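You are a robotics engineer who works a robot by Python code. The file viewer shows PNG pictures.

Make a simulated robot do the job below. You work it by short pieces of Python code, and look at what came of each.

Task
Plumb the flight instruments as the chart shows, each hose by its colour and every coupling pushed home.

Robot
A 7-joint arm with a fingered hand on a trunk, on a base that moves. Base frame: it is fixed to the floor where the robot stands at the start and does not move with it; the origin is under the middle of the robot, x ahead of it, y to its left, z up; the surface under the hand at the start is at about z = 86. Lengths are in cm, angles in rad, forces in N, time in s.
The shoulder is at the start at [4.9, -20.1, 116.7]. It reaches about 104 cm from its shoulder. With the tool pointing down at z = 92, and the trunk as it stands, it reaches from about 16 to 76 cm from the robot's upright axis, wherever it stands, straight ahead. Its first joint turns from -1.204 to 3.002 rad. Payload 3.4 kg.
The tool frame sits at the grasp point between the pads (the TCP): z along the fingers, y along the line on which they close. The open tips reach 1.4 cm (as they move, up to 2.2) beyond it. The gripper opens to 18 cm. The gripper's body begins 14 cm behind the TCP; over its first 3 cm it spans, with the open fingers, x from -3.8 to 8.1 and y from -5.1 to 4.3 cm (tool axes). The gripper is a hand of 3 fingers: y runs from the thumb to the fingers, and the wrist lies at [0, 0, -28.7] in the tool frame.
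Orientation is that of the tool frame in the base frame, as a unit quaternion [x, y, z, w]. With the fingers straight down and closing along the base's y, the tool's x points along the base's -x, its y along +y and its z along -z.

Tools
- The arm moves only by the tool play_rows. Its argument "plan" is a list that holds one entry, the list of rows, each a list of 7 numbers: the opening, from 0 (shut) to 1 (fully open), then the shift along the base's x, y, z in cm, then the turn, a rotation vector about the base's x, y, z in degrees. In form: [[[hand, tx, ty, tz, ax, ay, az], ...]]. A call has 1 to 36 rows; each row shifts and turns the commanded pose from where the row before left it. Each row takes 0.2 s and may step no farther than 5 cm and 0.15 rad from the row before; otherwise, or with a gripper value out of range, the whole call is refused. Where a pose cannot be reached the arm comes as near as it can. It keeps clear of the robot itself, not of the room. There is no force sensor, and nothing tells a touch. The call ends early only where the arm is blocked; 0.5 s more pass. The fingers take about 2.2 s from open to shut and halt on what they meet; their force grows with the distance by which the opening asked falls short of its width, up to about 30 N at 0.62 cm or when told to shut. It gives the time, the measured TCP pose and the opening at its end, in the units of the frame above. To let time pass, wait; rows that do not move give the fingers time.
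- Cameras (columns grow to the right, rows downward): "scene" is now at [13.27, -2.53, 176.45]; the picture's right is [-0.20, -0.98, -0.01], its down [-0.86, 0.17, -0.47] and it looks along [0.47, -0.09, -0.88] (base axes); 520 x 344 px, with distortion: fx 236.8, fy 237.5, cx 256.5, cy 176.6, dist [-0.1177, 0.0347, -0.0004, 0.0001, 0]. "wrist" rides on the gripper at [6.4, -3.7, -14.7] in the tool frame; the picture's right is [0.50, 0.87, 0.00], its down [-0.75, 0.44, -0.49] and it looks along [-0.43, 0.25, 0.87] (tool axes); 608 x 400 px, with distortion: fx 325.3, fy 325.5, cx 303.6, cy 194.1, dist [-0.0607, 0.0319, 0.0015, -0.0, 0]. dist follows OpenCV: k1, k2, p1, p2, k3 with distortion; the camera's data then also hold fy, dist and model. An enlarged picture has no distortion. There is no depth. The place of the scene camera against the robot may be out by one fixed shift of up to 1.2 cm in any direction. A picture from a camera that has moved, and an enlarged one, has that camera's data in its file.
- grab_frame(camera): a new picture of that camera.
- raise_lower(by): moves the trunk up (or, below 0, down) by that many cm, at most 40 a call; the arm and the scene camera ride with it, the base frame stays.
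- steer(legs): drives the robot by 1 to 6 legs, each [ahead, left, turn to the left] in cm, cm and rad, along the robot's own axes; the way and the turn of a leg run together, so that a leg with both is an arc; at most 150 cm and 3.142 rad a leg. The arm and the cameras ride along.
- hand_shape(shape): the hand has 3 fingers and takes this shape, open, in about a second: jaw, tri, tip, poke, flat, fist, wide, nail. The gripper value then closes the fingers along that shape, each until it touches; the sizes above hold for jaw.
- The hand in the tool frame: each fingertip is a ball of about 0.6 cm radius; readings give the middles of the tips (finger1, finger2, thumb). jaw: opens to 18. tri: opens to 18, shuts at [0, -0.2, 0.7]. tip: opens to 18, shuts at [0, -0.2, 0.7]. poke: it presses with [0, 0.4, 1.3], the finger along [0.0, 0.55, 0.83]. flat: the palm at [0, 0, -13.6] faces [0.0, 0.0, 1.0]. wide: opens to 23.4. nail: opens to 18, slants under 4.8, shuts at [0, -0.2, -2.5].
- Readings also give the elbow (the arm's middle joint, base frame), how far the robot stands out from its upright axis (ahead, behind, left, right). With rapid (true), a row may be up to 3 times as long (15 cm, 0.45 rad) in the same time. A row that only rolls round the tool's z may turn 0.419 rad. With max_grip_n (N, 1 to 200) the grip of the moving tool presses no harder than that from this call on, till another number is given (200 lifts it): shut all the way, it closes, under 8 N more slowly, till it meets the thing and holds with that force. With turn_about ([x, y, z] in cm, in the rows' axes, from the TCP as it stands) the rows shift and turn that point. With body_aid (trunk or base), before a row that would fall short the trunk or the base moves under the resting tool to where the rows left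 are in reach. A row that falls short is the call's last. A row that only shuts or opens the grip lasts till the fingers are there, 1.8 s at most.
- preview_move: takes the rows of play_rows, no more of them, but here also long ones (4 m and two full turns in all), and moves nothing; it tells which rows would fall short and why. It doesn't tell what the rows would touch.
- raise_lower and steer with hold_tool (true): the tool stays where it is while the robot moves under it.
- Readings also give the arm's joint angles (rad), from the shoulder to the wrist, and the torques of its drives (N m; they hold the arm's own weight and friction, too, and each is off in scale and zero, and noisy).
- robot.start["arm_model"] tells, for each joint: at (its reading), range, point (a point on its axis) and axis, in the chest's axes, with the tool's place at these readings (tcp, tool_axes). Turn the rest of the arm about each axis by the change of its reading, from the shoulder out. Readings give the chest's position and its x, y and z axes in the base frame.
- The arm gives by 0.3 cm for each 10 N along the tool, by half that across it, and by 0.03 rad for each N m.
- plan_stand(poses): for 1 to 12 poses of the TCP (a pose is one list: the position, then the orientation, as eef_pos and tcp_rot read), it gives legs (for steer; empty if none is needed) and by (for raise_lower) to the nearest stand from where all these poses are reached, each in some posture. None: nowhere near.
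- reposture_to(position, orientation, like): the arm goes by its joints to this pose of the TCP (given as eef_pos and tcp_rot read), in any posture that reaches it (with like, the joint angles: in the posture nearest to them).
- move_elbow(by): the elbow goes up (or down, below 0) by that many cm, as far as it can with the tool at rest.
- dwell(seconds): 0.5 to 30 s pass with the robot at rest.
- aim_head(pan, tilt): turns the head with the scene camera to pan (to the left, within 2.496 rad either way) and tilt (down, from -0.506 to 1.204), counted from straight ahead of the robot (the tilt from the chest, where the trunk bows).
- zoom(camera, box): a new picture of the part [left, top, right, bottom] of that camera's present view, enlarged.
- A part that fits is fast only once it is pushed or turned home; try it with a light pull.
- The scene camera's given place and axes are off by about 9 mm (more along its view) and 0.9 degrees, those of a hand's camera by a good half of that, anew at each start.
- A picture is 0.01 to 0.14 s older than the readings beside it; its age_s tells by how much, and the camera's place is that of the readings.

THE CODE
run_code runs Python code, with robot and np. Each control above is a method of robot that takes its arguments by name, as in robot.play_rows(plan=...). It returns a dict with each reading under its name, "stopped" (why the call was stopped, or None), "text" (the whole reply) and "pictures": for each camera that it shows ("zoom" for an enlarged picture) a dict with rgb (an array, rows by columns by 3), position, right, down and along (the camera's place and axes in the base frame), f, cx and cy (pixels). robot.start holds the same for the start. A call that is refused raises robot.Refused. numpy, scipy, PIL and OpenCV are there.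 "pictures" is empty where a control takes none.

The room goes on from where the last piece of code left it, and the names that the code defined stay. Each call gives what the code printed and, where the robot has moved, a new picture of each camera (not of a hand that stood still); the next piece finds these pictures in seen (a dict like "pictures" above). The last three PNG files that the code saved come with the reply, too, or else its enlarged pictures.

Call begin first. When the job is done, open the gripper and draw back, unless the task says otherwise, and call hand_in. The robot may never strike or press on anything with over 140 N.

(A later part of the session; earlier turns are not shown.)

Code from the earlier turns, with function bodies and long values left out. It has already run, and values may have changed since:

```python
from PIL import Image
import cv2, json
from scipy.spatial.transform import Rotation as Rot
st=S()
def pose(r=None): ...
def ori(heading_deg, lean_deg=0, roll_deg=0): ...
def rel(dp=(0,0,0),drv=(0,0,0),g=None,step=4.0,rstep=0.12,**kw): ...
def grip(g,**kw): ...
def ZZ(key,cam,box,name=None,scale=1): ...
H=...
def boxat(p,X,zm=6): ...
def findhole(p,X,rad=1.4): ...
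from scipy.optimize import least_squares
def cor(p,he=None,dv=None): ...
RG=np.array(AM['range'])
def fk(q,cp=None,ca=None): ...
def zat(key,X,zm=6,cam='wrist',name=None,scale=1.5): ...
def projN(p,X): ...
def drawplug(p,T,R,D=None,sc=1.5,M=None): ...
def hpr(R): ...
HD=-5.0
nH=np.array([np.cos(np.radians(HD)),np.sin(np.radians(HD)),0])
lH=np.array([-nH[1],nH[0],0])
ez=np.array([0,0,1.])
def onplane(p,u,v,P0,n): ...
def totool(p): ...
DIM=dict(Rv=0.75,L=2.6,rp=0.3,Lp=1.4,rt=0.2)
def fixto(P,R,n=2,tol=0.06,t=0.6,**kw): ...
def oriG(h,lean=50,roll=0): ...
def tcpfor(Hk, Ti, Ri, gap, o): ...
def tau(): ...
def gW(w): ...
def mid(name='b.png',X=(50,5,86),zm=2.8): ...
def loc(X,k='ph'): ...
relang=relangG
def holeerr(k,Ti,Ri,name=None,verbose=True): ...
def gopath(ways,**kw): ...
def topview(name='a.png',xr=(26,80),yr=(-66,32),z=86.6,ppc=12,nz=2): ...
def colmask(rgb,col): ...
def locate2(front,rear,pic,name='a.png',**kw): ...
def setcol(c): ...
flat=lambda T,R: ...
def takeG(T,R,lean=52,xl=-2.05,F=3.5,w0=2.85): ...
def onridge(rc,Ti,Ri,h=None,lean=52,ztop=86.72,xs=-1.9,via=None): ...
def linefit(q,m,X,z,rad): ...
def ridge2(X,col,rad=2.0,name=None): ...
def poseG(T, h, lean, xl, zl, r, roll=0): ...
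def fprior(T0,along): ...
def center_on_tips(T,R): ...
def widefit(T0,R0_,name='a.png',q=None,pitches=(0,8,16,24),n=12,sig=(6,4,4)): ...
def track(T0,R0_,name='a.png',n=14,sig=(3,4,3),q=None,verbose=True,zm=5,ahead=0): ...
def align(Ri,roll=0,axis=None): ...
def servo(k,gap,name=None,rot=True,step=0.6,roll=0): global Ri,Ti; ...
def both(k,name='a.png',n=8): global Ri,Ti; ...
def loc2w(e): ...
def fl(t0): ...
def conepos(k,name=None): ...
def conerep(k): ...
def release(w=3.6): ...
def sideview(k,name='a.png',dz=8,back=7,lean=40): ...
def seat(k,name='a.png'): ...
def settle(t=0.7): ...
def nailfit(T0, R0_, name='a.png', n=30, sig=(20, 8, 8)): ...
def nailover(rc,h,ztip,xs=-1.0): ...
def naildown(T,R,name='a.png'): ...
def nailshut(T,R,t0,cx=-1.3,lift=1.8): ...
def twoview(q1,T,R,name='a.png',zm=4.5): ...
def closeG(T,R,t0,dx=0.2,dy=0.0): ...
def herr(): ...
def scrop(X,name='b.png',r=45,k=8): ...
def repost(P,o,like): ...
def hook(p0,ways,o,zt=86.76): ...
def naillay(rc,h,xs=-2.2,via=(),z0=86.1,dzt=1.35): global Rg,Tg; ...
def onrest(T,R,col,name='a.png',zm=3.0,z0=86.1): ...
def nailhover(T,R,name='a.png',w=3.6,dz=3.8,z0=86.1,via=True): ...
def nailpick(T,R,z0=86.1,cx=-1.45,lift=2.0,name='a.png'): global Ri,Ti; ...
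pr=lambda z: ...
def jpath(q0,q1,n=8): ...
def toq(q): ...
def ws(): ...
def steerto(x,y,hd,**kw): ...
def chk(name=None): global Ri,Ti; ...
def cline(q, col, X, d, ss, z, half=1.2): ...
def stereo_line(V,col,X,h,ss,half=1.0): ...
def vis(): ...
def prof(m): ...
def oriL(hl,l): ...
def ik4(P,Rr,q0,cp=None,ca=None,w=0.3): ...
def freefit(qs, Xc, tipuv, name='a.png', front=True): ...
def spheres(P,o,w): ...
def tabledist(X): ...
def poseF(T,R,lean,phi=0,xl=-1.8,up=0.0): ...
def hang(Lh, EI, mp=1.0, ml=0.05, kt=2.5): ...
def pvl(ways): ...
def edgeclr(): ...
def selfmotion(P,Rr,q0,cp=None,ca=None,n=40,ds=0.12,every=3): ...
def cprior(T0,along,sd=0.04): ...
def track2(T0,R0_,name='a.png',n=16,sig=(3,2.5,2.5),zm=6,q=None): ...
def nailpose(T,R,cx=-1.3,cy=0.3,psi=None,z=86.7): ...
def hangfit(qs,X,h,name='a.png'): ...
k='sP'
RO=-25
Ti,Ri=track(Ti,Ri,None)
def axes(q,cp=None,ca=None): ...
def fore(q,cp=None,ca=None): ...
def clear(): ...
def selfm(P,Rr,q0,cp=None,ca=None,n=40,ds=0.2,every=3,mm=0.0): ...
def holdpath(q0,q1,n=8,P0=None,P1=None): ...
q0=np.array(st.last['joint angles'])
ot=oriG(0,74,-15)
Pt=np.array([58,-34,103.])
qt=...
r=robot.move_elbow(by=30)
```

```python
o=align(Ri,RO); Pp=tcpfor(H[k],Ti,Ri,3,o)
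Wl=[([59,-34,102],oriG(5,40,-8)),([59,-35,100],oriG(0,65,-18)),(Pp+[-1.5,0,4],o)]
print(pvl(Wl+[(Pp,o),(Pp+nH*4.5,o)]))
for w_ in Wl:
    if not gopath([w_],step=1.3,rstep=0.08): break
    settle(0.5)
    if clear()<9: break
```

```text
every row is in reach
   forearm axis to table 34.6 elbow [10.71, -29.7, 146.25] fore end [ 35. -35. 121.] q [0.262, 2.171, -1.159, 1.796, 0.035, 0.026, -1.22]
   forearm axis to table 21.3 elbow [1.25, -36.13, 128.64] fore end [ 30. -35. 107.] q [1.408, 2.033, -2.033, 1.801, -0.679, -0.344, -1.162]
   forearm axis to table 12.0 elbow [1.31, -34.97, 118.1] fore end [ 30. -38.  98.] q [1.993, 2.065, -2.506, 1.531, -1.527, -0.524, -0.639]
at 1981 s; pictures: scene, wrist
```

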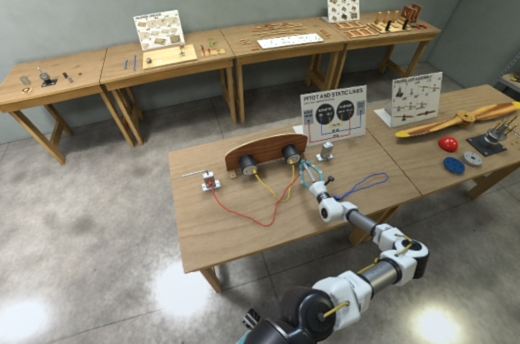

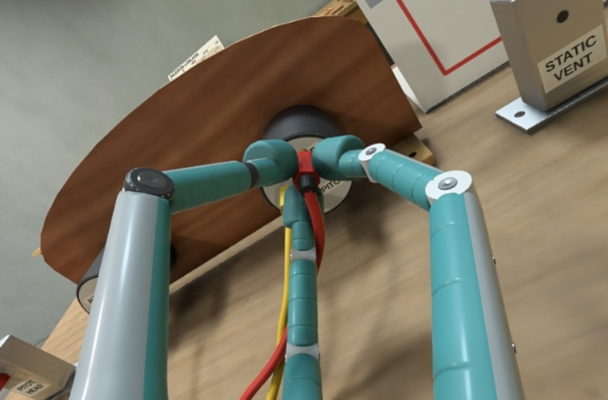

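```python
r=robot.raise_lower(by=-11,hold_tool=True); st.last=r; print(r['stopped']); settle(0.8); clear()
Ti,Ri=track(Ti,Ri,None); o=align(Ri,RO); Pp=tcpfor(H[k],Ti,Ri,3,o)
selfm(Pp+nH*4.5,o,np.array(st.last['joint angles']),n=10,every=3)
gopath([(Pp+[0,0,1.5],o)],step=1.0,rstep=0.06); settle(0.6)
if clear()>8.5:
    fixto(Pp,o,1,step=0.6); clear()
    Ti,Ri=track(Ti,Ri,'a.png'); e,Hm=holeerr(k,Ti,Ri,'b.png')
```

```text
None
   forearm axis to table 11.3 elbow [-2.48, -34.36, 110.46] fore end [ 30. -38.  97.] q [1.874, 2.197, -2.121, 1.723, -1.436, -0.316, -0.738]
t 1983.7 w 1.02 T [0.15 0.08 2.  ] lean/side [86.6 -0.2] world hpr [-5.5 -0.4 34.6] sc 3.39 n 59 inl 0.80 tips [[-1.42, -0.73, 0.49], [-1.3, 0.21, -0.97], [-1.25, 1.04, 0.4]]
[ 2.38  2.2  -2.21  1.62 -2.82  0.07  0.42] m 0.04 elbow [  2. -32. 101.] clr 13.7
[ 2.4   2.21 -2.25  1.55 -2.41  0.   -0.01] m 0.32 elbow [  2. -32. 101.] clr 11.5
[ 2.36  2.18 -2.31  1.5  -1.98 -0.1  -0.4 ] m 0.25 elbow [  3. -33. 102.] clr 9.0
[ 2.12  2.05 -2.34  1.49 -1.59 -0.33 -0.58] m 0.22 elbow [  4. -34. 107.] clr 7.8
[ 1.67  1.9  -2.18  1.49 -1.39 -0.56 -0.54] m 0.38 elbow [  8. -35. 114.] clr 8.0
[ 1.19  1.84 -1.89  1.5  -1.27 -0.71 -0.48] m 0.67 elbow [ 11. -34. 119.] clr 8.5
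[ 0.71  1.83 -1.56  1.5  -1.19 -0.83 -0.41] m 0.74 elbow [ 14. -33. 122.] clr 8.9
   forearm axis to table 9.1 elbow [-0.02, -34.56, 110.24] fore end [ 32. -38.  95.] q [1.904, 2.136, -2.201, 1.66, -1.478, -0.375, -0.691]
   forearm axis to table 7.8 elbow [0.54, -34.51, 109.8] fore end [ 32. -39.  94.] q [1.927, 2.124, -2.248, 1.63, -1.524, -0.403, -0.648]
t 1988.6 w 1.02 T [ 0.17 -0.08  1.99] lean/side [87.1  0.1] world hpr [-4.8 -0.5 33.8] sc 3.10 n 58 inl 0.72 tips [[-1.42, -0.87, 0.37], [-1.3, 0.08, -1.08], [-1.26, 0.91, 0.3]]
   hole found True off [-0.   -0.03 -0.11]  hole-tip (gap,left,up) [ 2.97 -0.08 -0.29]
at 1989 s; pictures: scene, wrist, a.png, b.png
```

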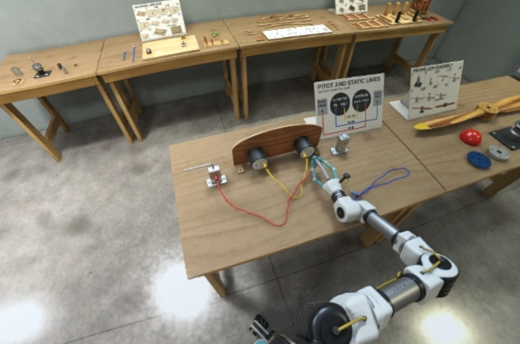

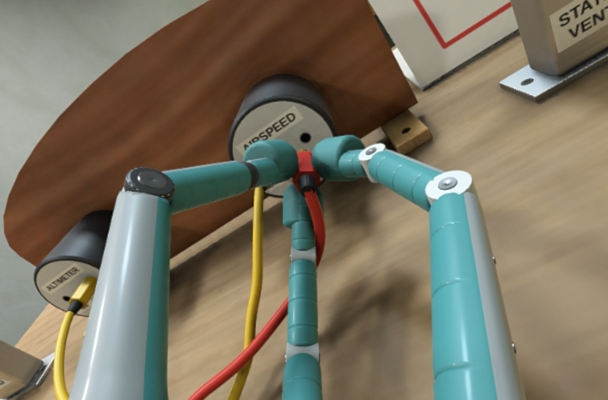

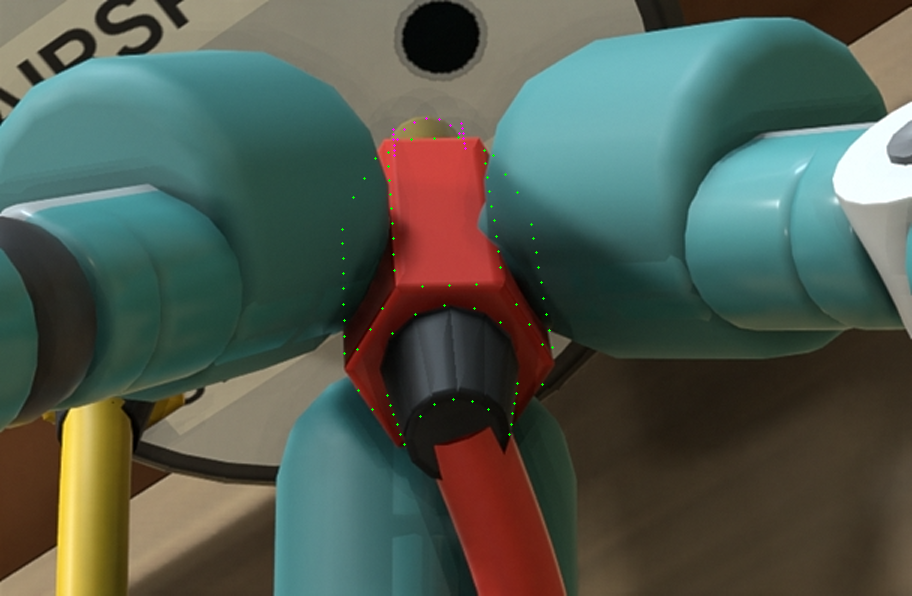

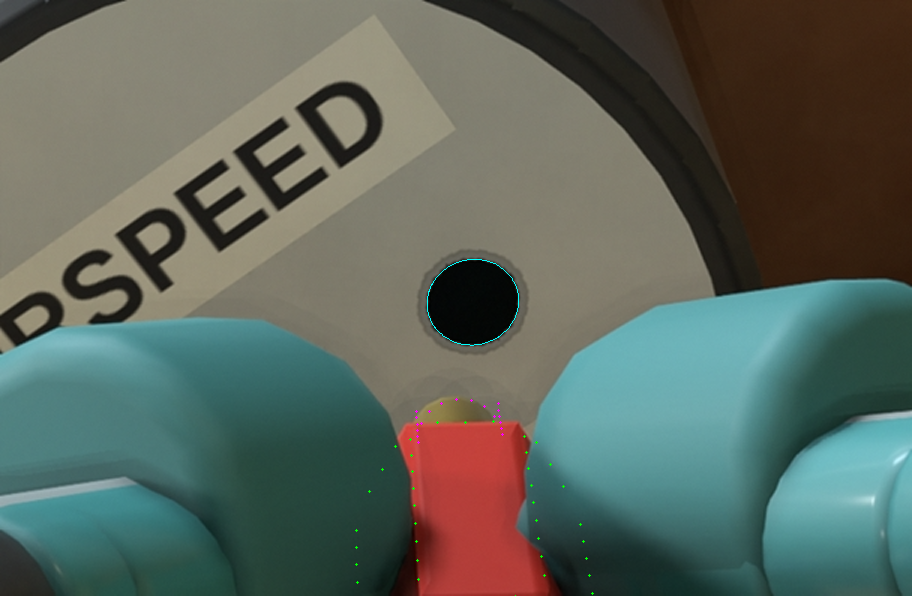

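```python
st.ref='aIN'
o=align(Ri,RO); fixto(tcpfor(Hm,Ti,Ri,1.5,o),o,2,step=0.5,rstep=0.03,tol=0.05)
Ti,Ri=track2(Ti,Ri,'a.png',sig=(2,1.5,1.5),n=10); e,Hm=holeerr(k,Ti,Ri,'b.png'); st.Hm=Hm; print(herr()); clear()
```

```text
sc 2.35 T [0.16 0.02 2.56] tip [ 0.17 -0.07  3.96] [86.3 -0.7] hpr [-5.6  0.7 36.9] 52 0.54 c [-1.89  0.16 -0.03]
  sc 1.91 T [ 0.16 -0.04  2.55] tip [ 0.21 -0.17  3.95] [84.6 -1.8] hpr [-5.9  2.8 41.5] 37 0.54 c [-1.88  0.13 -0.01]
  sc 1.77 T [0.19 0.01 2.32] tip [ 0.23 -0.1   3.72] [85.7 -1.9] hpr [-6.4  1.8 39.4] 41 0.46 c [-1.65  0.14 -0.04]
   hole found True off [ 0.   -0.21 -0.18]  hole-tip (gap,left,up) [ 1.26 -0.1  -0.  ]
[ 1.26 -0.1  -0.  ]
   forearm axis to table 7.5 elbow [1.94, -34.74, 109.62] fore end [ 33. -39.  94.] q [1.946, 2.087, -2.272, 1.595, -1.501, -0.417, -0.654]
at 1994 s; pictures: scene, wrist, a.png, b.png
```

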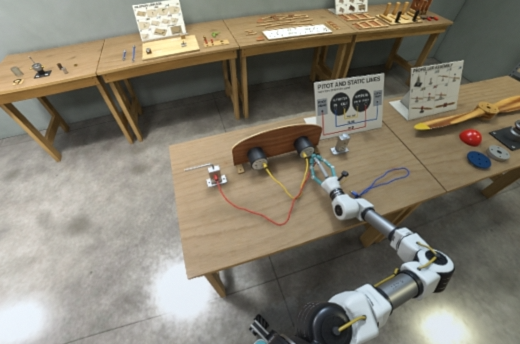

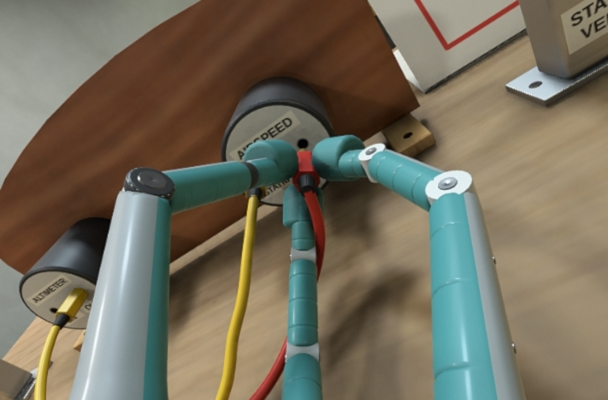

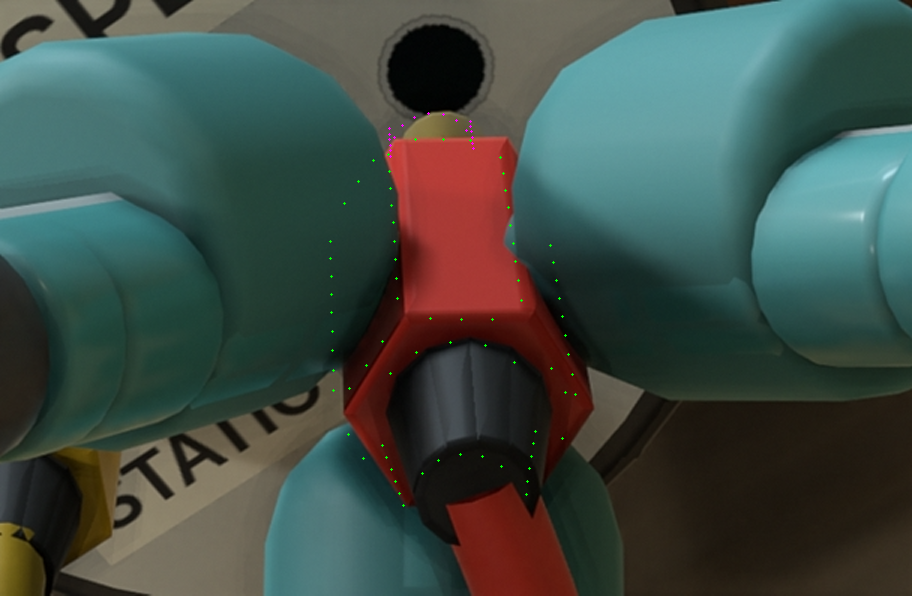

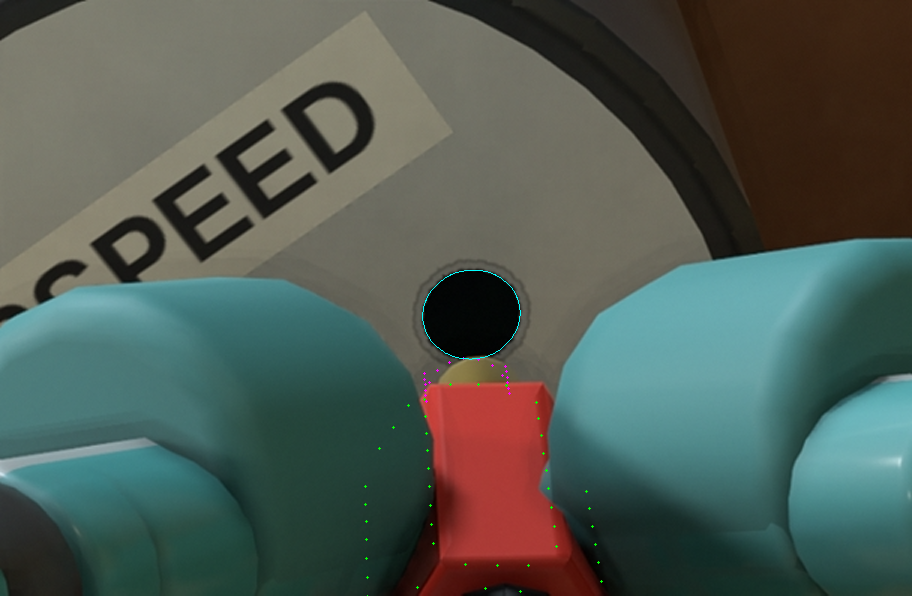

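```python
Vx=lambda k_,x:(x,DIM['Rv']*np.cos(k_*np.pi/3),DIM['Rv']*np.sin(k_*np.pi/3))
def manfit(rear,front,T0,R0_,name='a.png',q=None):
    q=q or st.q; pts=[]
    for uvs,x in ((rear,-DIM['L']),(front,0)):
        pr=np.array([(projN(q,T0+R0_@np.array(Vx(j,x)))[0]+.5)*1.5-.5 for j in range(6)])
        for uv in uvs: pts.append((Vx(int(np.argmin(np.linalg.norm(pr-uv,axis=1))),x),uv))
    c=np.array(st.last['fingertips']).mean(0)
    def res(x):
        R2=Rot.from_rotvec(x[3:]).as_matrix()@R0_; T2=T0+x[:3]
        r=np.concatenate([projN(q,T2+R2@np.array(X_))[0]-((np.array(uv)+.5)/1.5-.5) for X_,uv in pts])
        return np.r_[r,(R2.T@(c-T2))[1:]/0.12]
    s=least_squares(res,np.zeros(6),x_scale=0.01); x=s.x; T=T0+x[:3]; R=Rot.from_rotvec(x[3:]).as_matrix()@R0_
    print('res',res(x).round(1)); print('T',T,'tip',T+R[:,0]*1.4,np.round(relang(R),1),'hpr',hpr(pose()[1].as_matrix()@R).round(1),'c',R.T@(c-T))
    if name: Image.fromarray(drawplug(q,T,R)).save(name)
    return T,R
Ti,Ri=manfit([(406,313),(531,313),(594,407),(344,412),(404,505)],[(402,140),(505,138)],Ti,Ri); print(herr())
```

```text
res [-0.4  0.7  0.6 -0.3 -1.4  0.8 -0.2 -0.4  1.5 -1.  -3.1 -0.1  2.8  0.5  1.9 -1. ]
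T [0.26 0.08 2.4 ] tip [0.26 0.01 3.79] [87.4 -0.1] hpr [-5.5 -0.5 34.7] c [-1.72  0.23 -0.12]
[1.42 0.01 0.02]
at 1994 s; pictures: a.png
```

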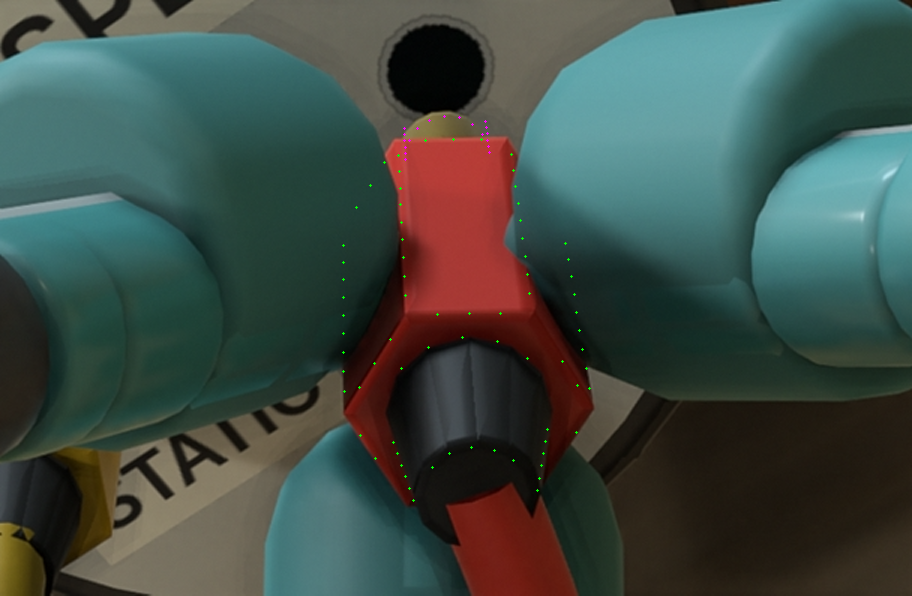

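```python
def look(name='a.png',zm=6):
    b=boxat(st.w0,Ti+Ri[:,0]*0.0,zm); st.qw=cor(ZZ('ih','wrist',b)); st.q=totool(st.qw); q=st.qw
    f=findhole(q,st.Hm,0.6); P,Rw=pose()
    if f: Hm_=onplane(q,f[1],f[2],H[k],nH); print('hole',np.round([f[1]*1.5,f[2]*1.5]),loc(Hm_,k))
    im=drawplug(st.q,Ti,Ri); ring=np.array([st.Hm+0.36*(lH*np.cos(a)+ez*np.sin(a)) for a in np.linspace(0,6.28,24)])
    for a in (projN(q,ring)+.5)*1.5-.5: cv2.circle(im,(int(round(a[0])),int(round(a[1]))),1,(0,255,255),-1)
    Image.fromarray(im).save(name); print('herr',herr(),'tcp',loc(P,k))
print(loc(pose()[0],k))
rel(loc2w([0.8,0,0]),step=0.2); settle(0.7); t0=tau(); look(); scrop(H[k]-nH*2)
```

```text
[-5.2   0.12 -0.1 ]
herr [ 0.55  0.08 -0.05] tcp [-4.33  0.05 -0.03]
at 1996 s; pictures: scene, wrist, a.png, b.png
```

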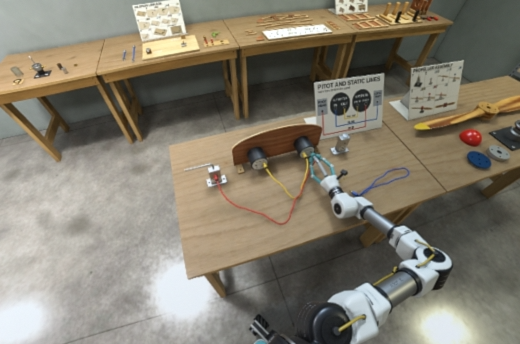

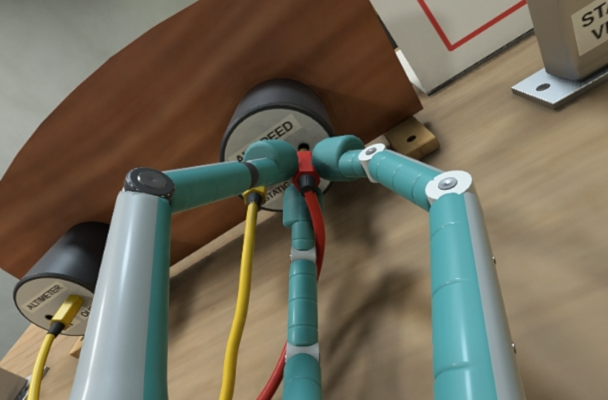

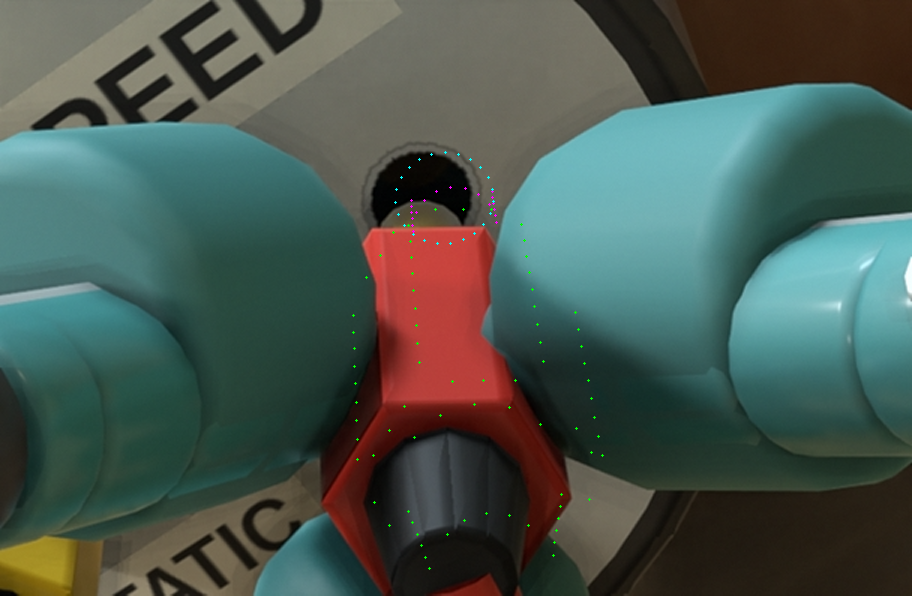

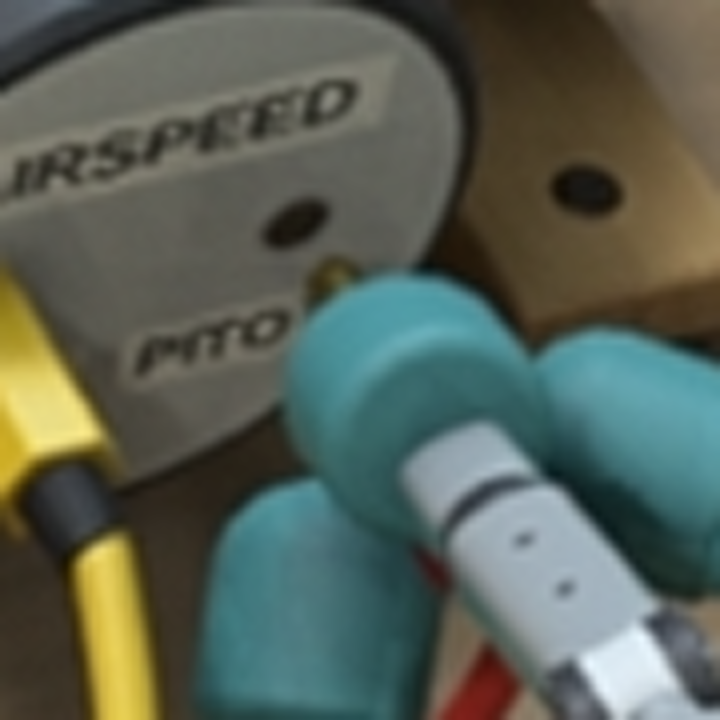

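```python
rel(loc2w([0.6,0.03,0]),step=0.15); settle(0.5); print('F',fl(t0)); look('a.png')
for i in range(2):
    rel(loc2w([0.4,0,0]),step=0.15); settle(0.5); F=fl(t0); print('F',F,'tcp',loc(pose()[0],k))
    if F[0]<-7: break
look('c.png'); scrop(H[k]-nH*2)
```

```text
F [-0.98  0.23  0.17]
herr [-0.16 -0.07  0.07] tcp [-3.62  0.2  -0.15]
F [-2.38 -0.01 -0.2 ] tcp [-3.27  0.19 -0.11]
F [-6.97 -0.25 -0.15] tcp [-2.98  0.17 -0.06]
herr [-0.79 -0.04 -0.04] tcp [-2.98  0.17 -0.06]
at 2001 s; pictures: scene, wrist, a.png, c.png, b.png
```

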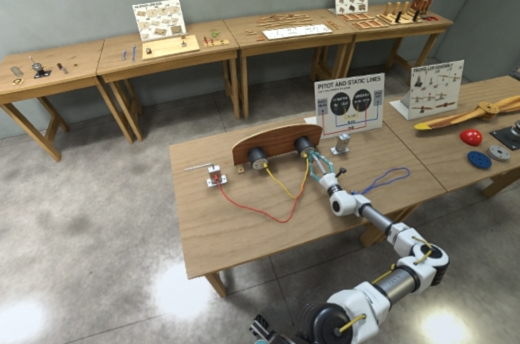

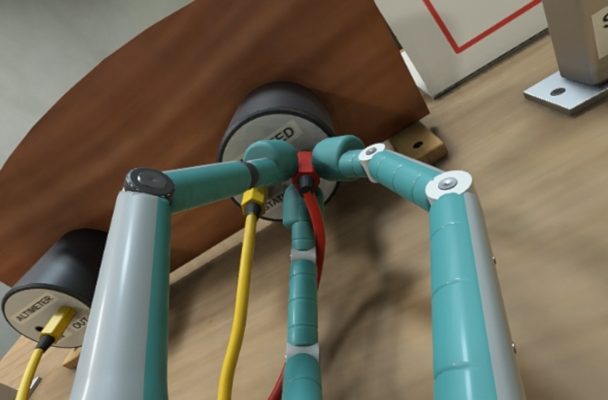

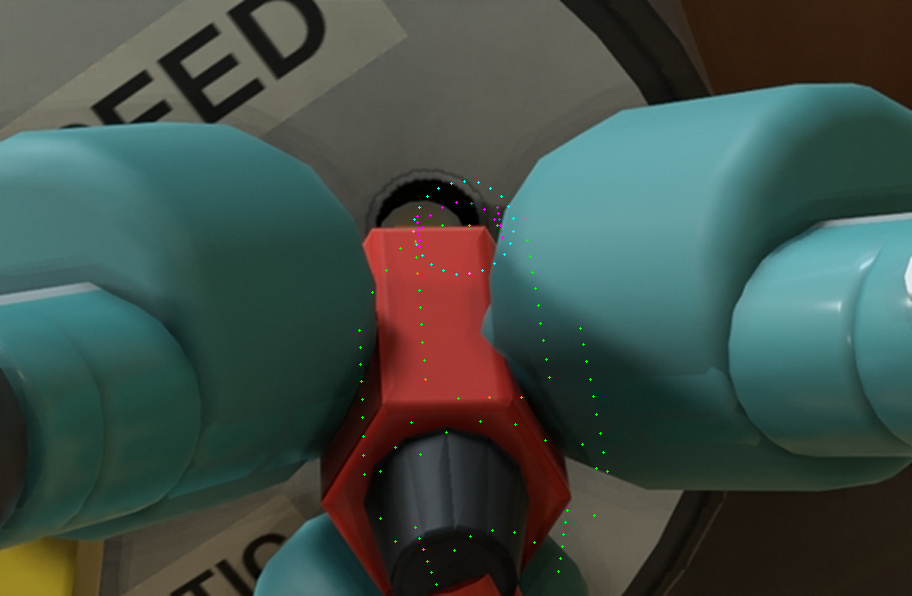

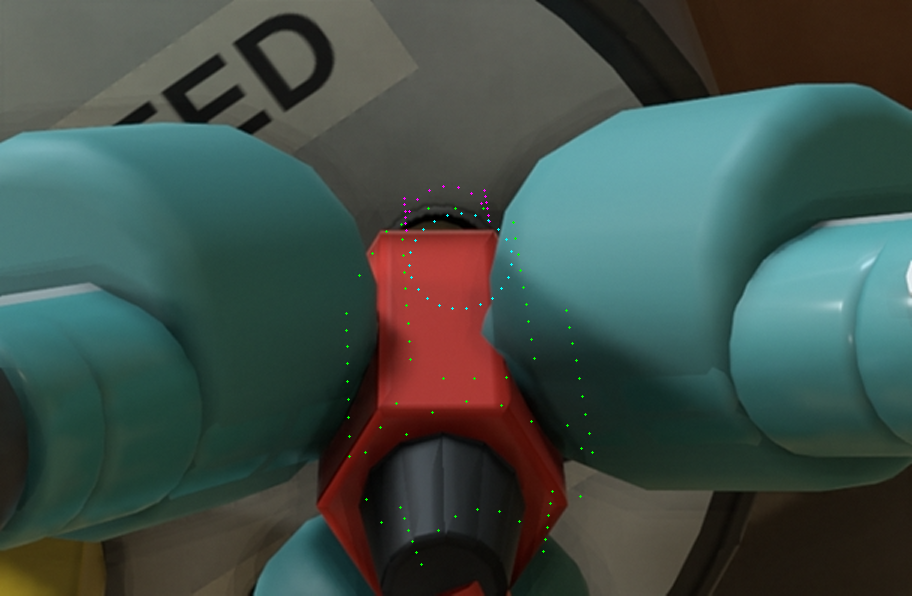

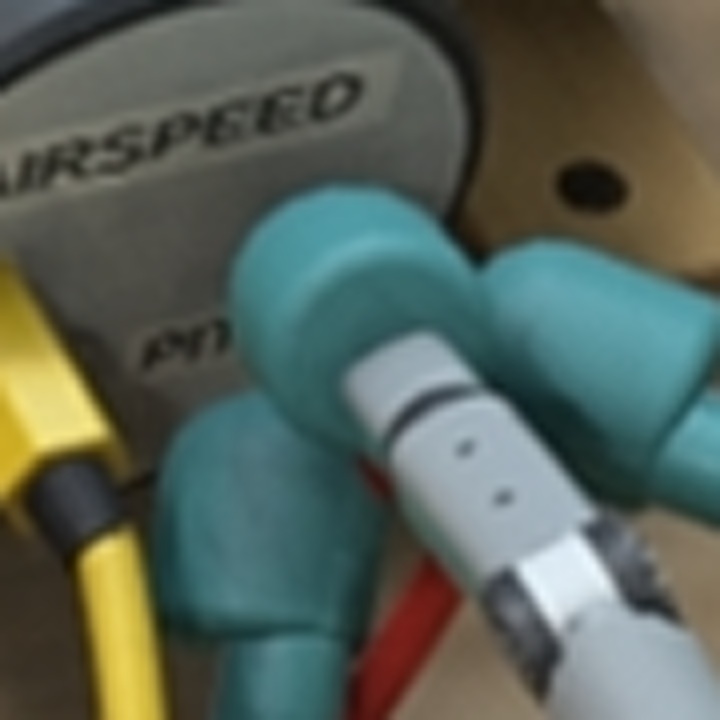

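```python
grip(0.0,max_grip_n=12); rel(loc2w([0.05,-0.1,-0.05]),step=0.15)
for i in range(9):
    if i==2: grip(0.0,max_grip_n=16)
    rel(loc2w([0.25,0,0]),step=0.13); settle(0.5); F=fl(t0); print('F',F,'tcp',loc(pose()[0],k),'w',st.last['grip_width'])
    if F[0]<-21: break
look('c.png'); scrop(H[k]-nH*2); clear()
```

```text
F [-7.1   0.16  0.32] tcp [-2.65  0.09 -0.24] w 1.09
F [-9.37  0.85  0.01] tcp [-2.74  0.04 -0.05] w 1.1
F [-12.16   0.67  -0.07] tcp [-2.57  0.03 -0.12] w 1.09
F [-15.18   1.81   0.53] tcp [-2.48  0.07 -0.25] w 1.12
F [-13.66   1.66   0.42] tcp [-2.01  0.16 -0.12] w 1.12
F [-16.24   1.6    0.59] tcp [-1.96  0.16 -0.14] w 1.12
F [-21.24   1.56   0.51] tcp [-1.84  0.16 -0.  ] w 1.13
herr [-1.94 -0.03 -0.11] tcp [-1.84  0.16 -0.  ]
   forearm axis to table 7.6 elbow [5.34, -34.4, 109.92] fore end [ 37. -39.  94.] q [1.976, 1.995, -2.313, 1.503, -1.482, -0.433, -0.62]
at 2011 s; pictures: scene, wrist, c.png, b.png
```

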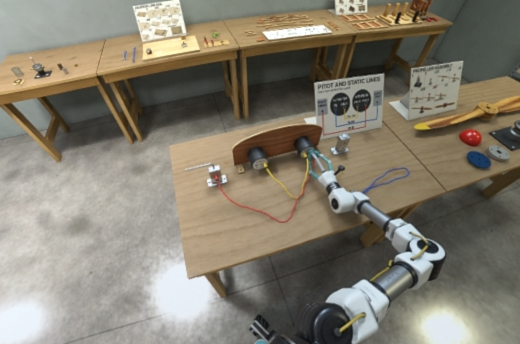

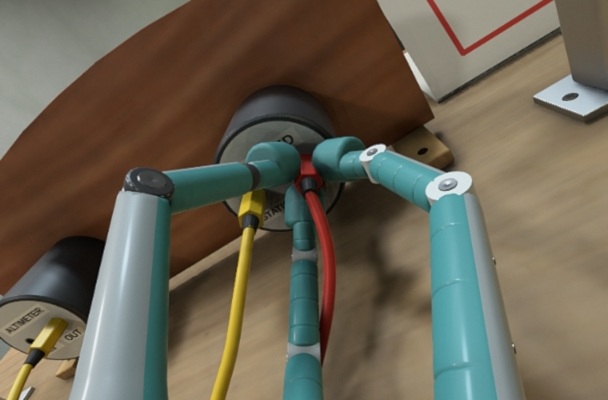

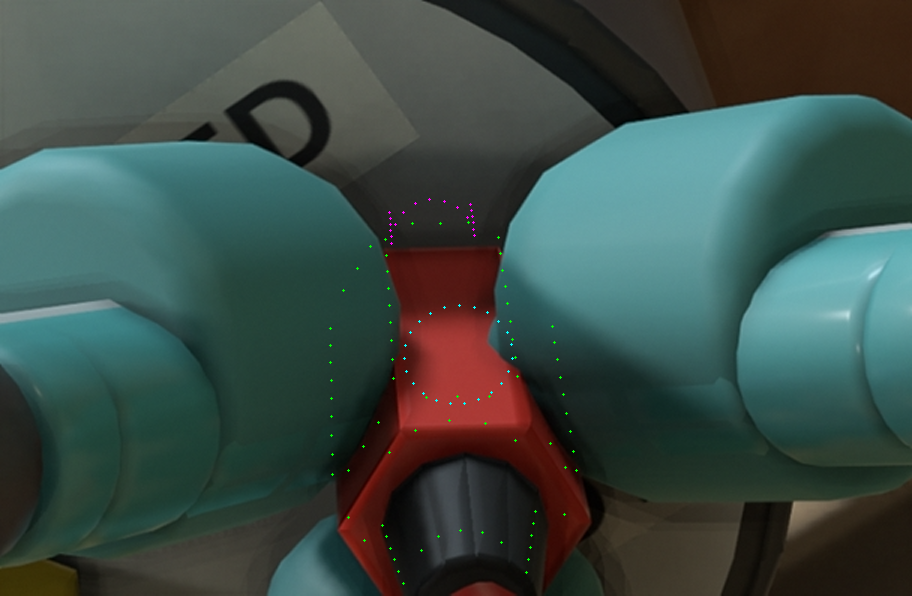

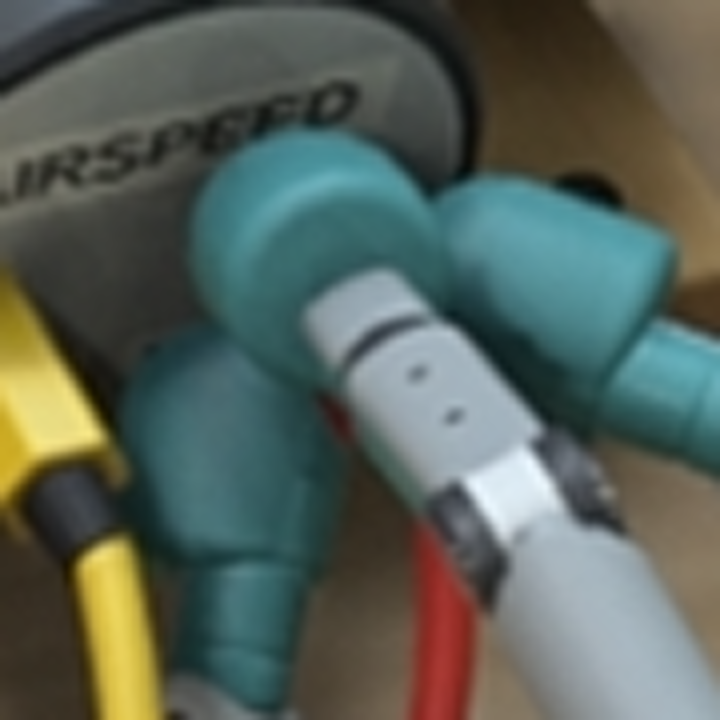

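```python
rel(loc2w([0.15,0,0]),step=0.1); settle(0.5); print('F',fl(t0),'tcp',loc(pose()[0],k))
for i in range(8):
    rel(loc2w([-0.27,0,0]),step=0.15); settle(0.5); print('F',fl(t0),'tcp',loc(pose()[0],k))
    if fl(t0)[0]>3.5: break
look('c.png')
rel(loc2w([0.5,0,0]),step=0.12); settle(0.5); print(fl(t0))
grip(gW(3.0)); settle(0.5); rel(loc2w([-3.2,0,0.3]),step=0.6); look('a.png',4)
P0,o0=pose(); gopath([(P0+loc2w([-1,-0.3,2.5]),oriG(HD,80,-12)),(P0+loc2w([-2,-0.5,8]),oriG(HD,72,0))],step=0.9,rstep=0.06); settle(0.6); clear()
scrop(H[k]-nH*2+lH*1.5,'b.png',r=60,k=6); conerep(k); conerep('sS')
```

```text
F [-22.33   2.1    0.45] tcp [-1.82  0.15  0.01]
F [-15.52   1.46   1.49] tcp [-1.86  0.16 -0.01]
F [-11.57   0.68   0.32] tcp [-1.89  0.16 -0.  ]
F [-9.    1.08  1.26] tcp [-2.05  0.07 -0.17]
F [-5.23  1.4   0.88] tcp [-2.09  0.05 -0.16]
F [ 2.46  1.03 -0.65] tcp [-2.11  0.02 -0.06]
F [ 7.28 -0.3  -1.15] tcp [-2.22  0.13 -0.  ]
herr [-1.56 -0.   -0.1 ] tcp [-2.22  0.13 -0.  ]
[-3.28  2.01  1.6 ]
herr [ 1.45  0.15 -0.24] tcp [-5.23 -0.02  0.13]
   forearm axis to table 20.7 elbow [-0.87, -34.77, 120.22] fore end [ 32. -38. 107.] q [1.412, 2.176, -1.717, 1.798, -0.808, -0.099, -0.67]
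Traceback (most recent call last):
  File "code284", line 9, in <module>
    scrop(H[k]-nH*2+lH*1.5,'b.png',r=60,k=6); conerep(k); conerep('sS')
                                              ~~~~~~~^^^
  File "code83", line 5, in conerep
    q,c,r_=conepos(k); a=proj(q,H[k]-nH*3.1); b=proj(q,H[k]-nH*4.1); r0=proj(q,H[st.ref]); d=(c-(r_-r0))-a
           ~~~~~~~^^^
  File "code83", line 3, in conepos
    q=cor(zat('s',H[k]-nH*2,6,'scene',name,2)); uv=proj(q,H[k]-nH*3.15); return q,darkspot(q,*uv,r=6),darkspot(q,*proj(q,H[st.ref]),r=6)
                                                                                                      ~~~~~~~~^^^^^^^^^^^^^^^^^^^^^^^^^^
  File "code32", line 6, in darkspot
    lo,hi=g[m].min(),np.percentile(g[m],80); w=np.clip((lo+hi)/2+ (hi-lo)*0.15-g,0,None)*m
          ~~~~~~~~^^
ValueError: zero-size array to reduction operation minimum which has no identity
at 2029 s; pictures: scene, wrist, c.png, a.png, b.png
```

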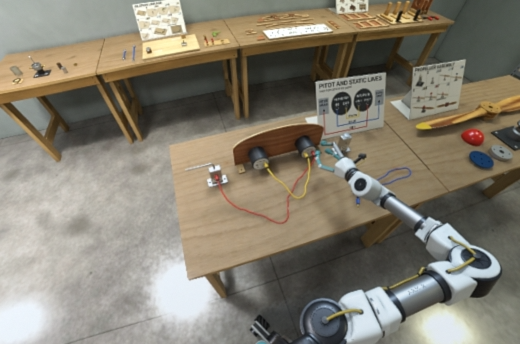

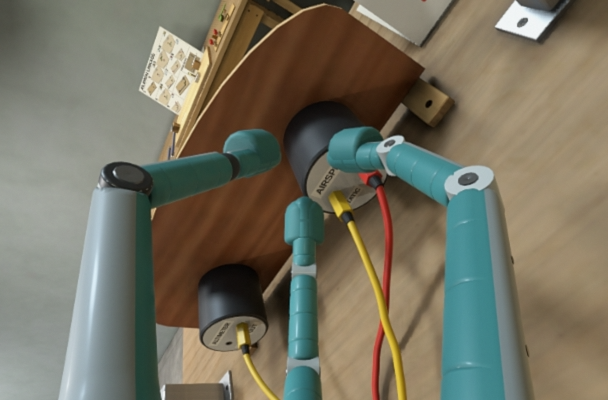

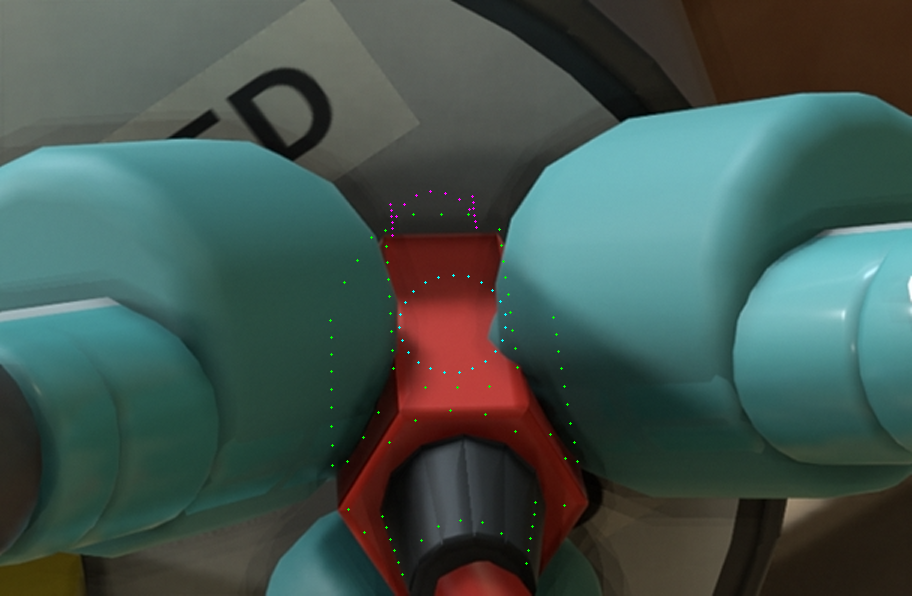

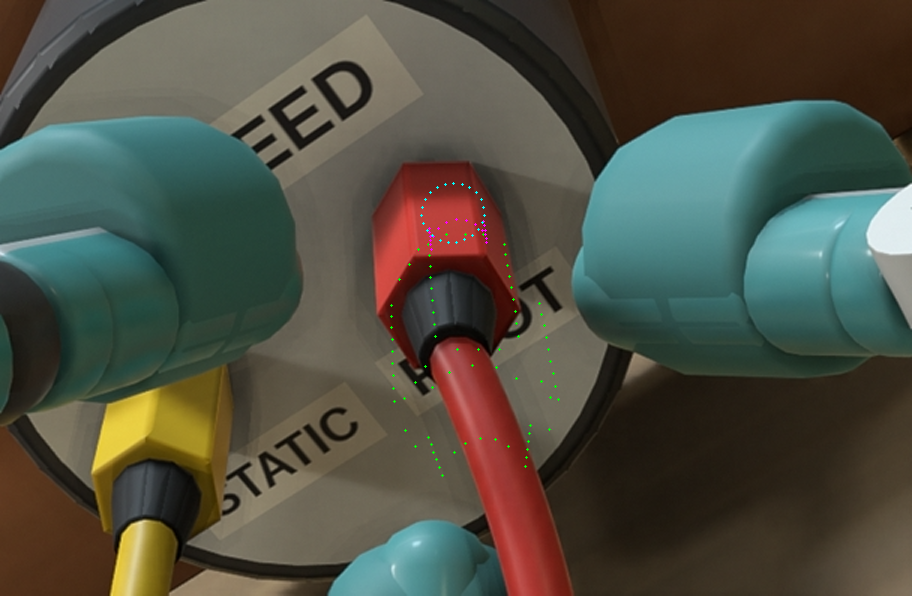

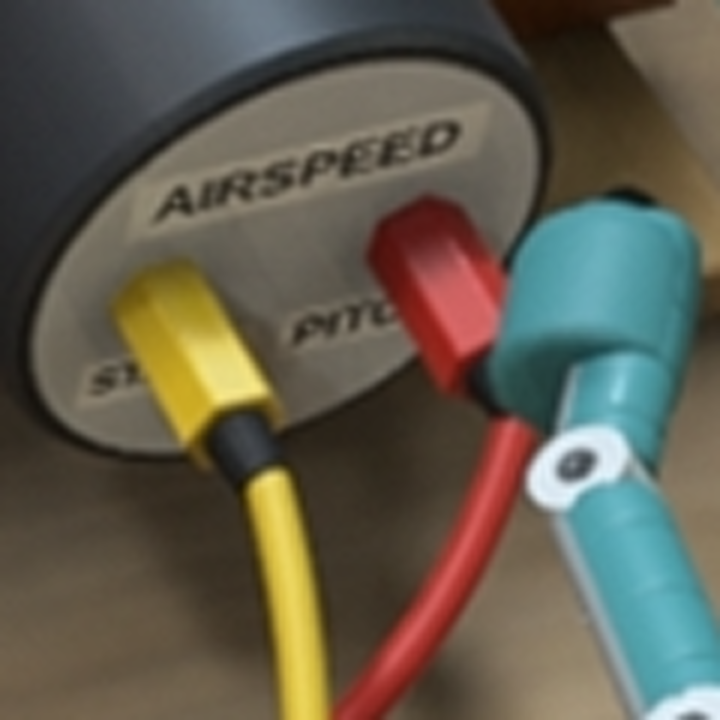

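```python
gopath([([50,-42,114],oriG(0,60,0))],step=2.5,rstep=0.1); settle(0.5); clear()
mid('b.png',(55,-15,86),2.8)
gopath([([52,-8,118],oriG(25,60,0))],step=3,rstep=0.1); settle(0.5); clear()
st.last=robot.aim_head(pan=-1.2,tilt=0.92); settle(0.6)
topview('c.png',xr=(20,80),yr=(-100,-20),ppc=11)
```

```text
forearm axis to table 39.6 elbow [-9.97, -30.96, 127.96] fore end [ 22. -46. 125.] q [1.253, 2.456, -1.361, 1.695, -0.637, 0.531, -0.74]
   forearm axis to table 43.8 elbow [-4.89, -29.59, 134.24] fore end [ 30. -24. 130.] q [1.016, 2.419, -0.963, 2.161, -0.663, 0.412, -0.506]
at 2037 s; pictures: scene, wrist, b.png, c.png
```

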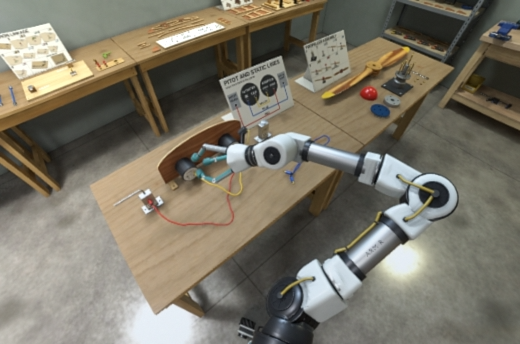

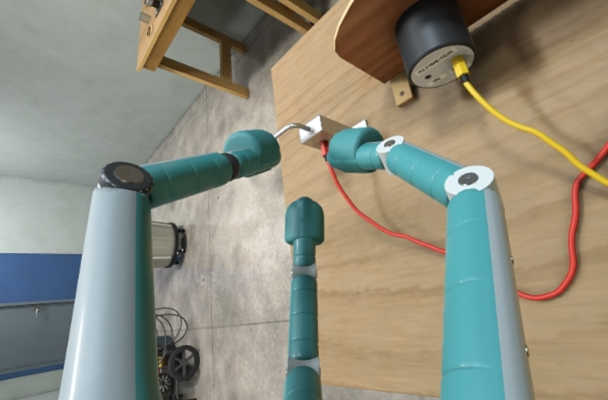

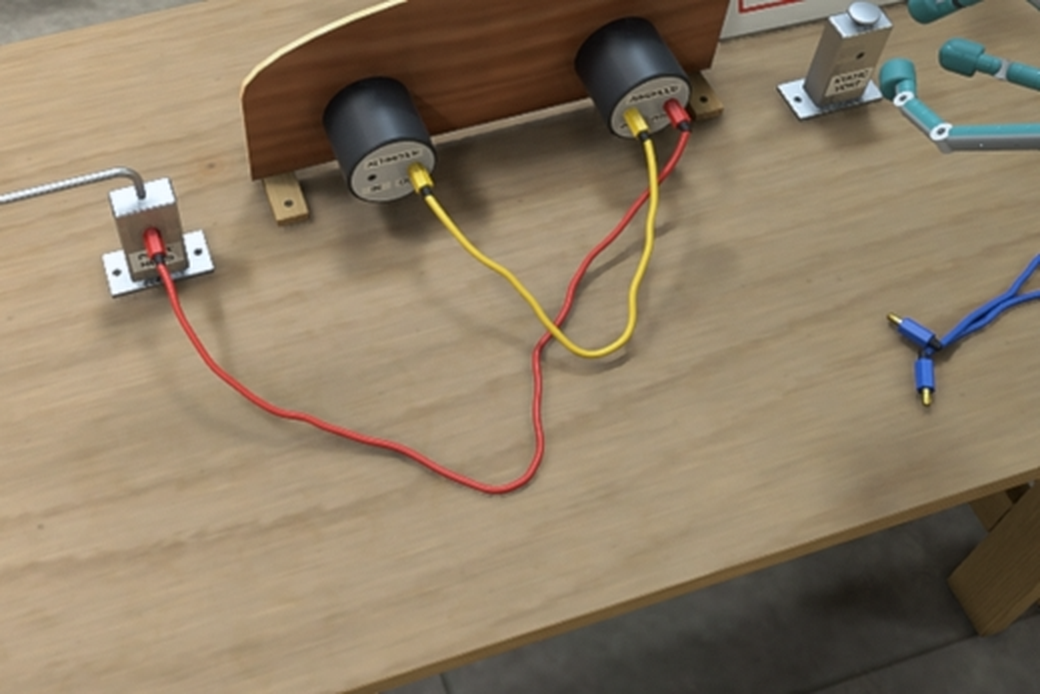

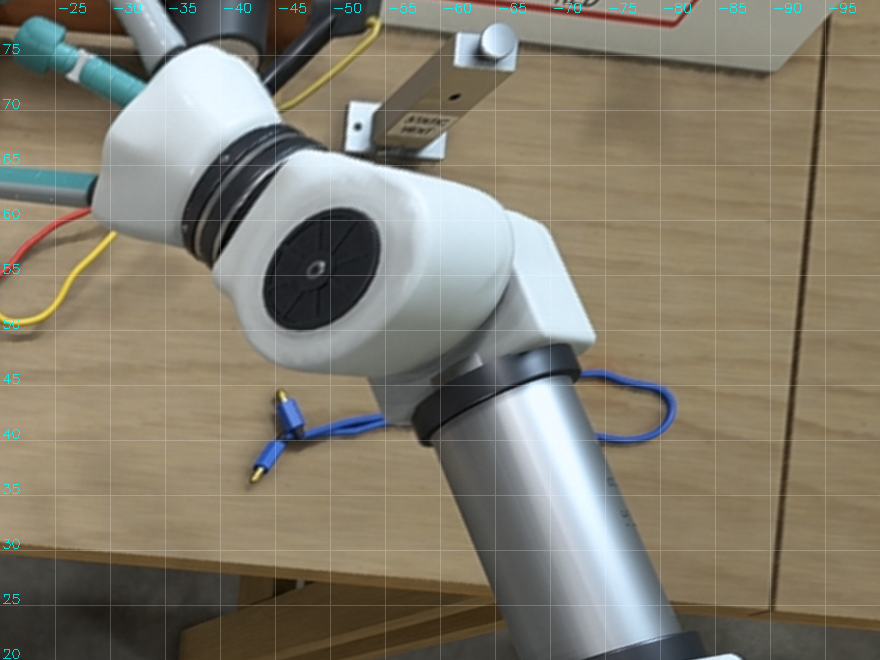

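```python
setcol('blue')
steerto(-12,-6,0.385); ws()
Wl=[([44,-42,106],oriG(30,25)),([42,-44,100],ori(100,0))]
print(pvl(Wl)); gopath(Wl,step=3,rstep=0.12); settle(0.8); clear()
qw=cor(zat('w',[40,-49,86.7],2.0,'wrist','a.png',1.7))
```

```text
None [-11.98, -5.61, 0.391]
w 3.03 [[1.94, 1.05, 0.69], [-1.85, 1.09, 0.61], [0.06, -2.16, 0.69]] [ 48.99 -33.42 117.71] [1.014, 2.417, -0.965, 2.161, -0.665, 0.41, -0.506] [-7.71, -55.11, 133.93]
every row is in reach
   forearm axis to table 43.3 elbow [8.22, -49.36, 141.6] fore end [ 42. -50. 129.] q [0.312, 2.368, -0.688, 1.778, -0.813, 1.147, -0.124]
at 2047 s; pictures: scene, wrist, a.png
```

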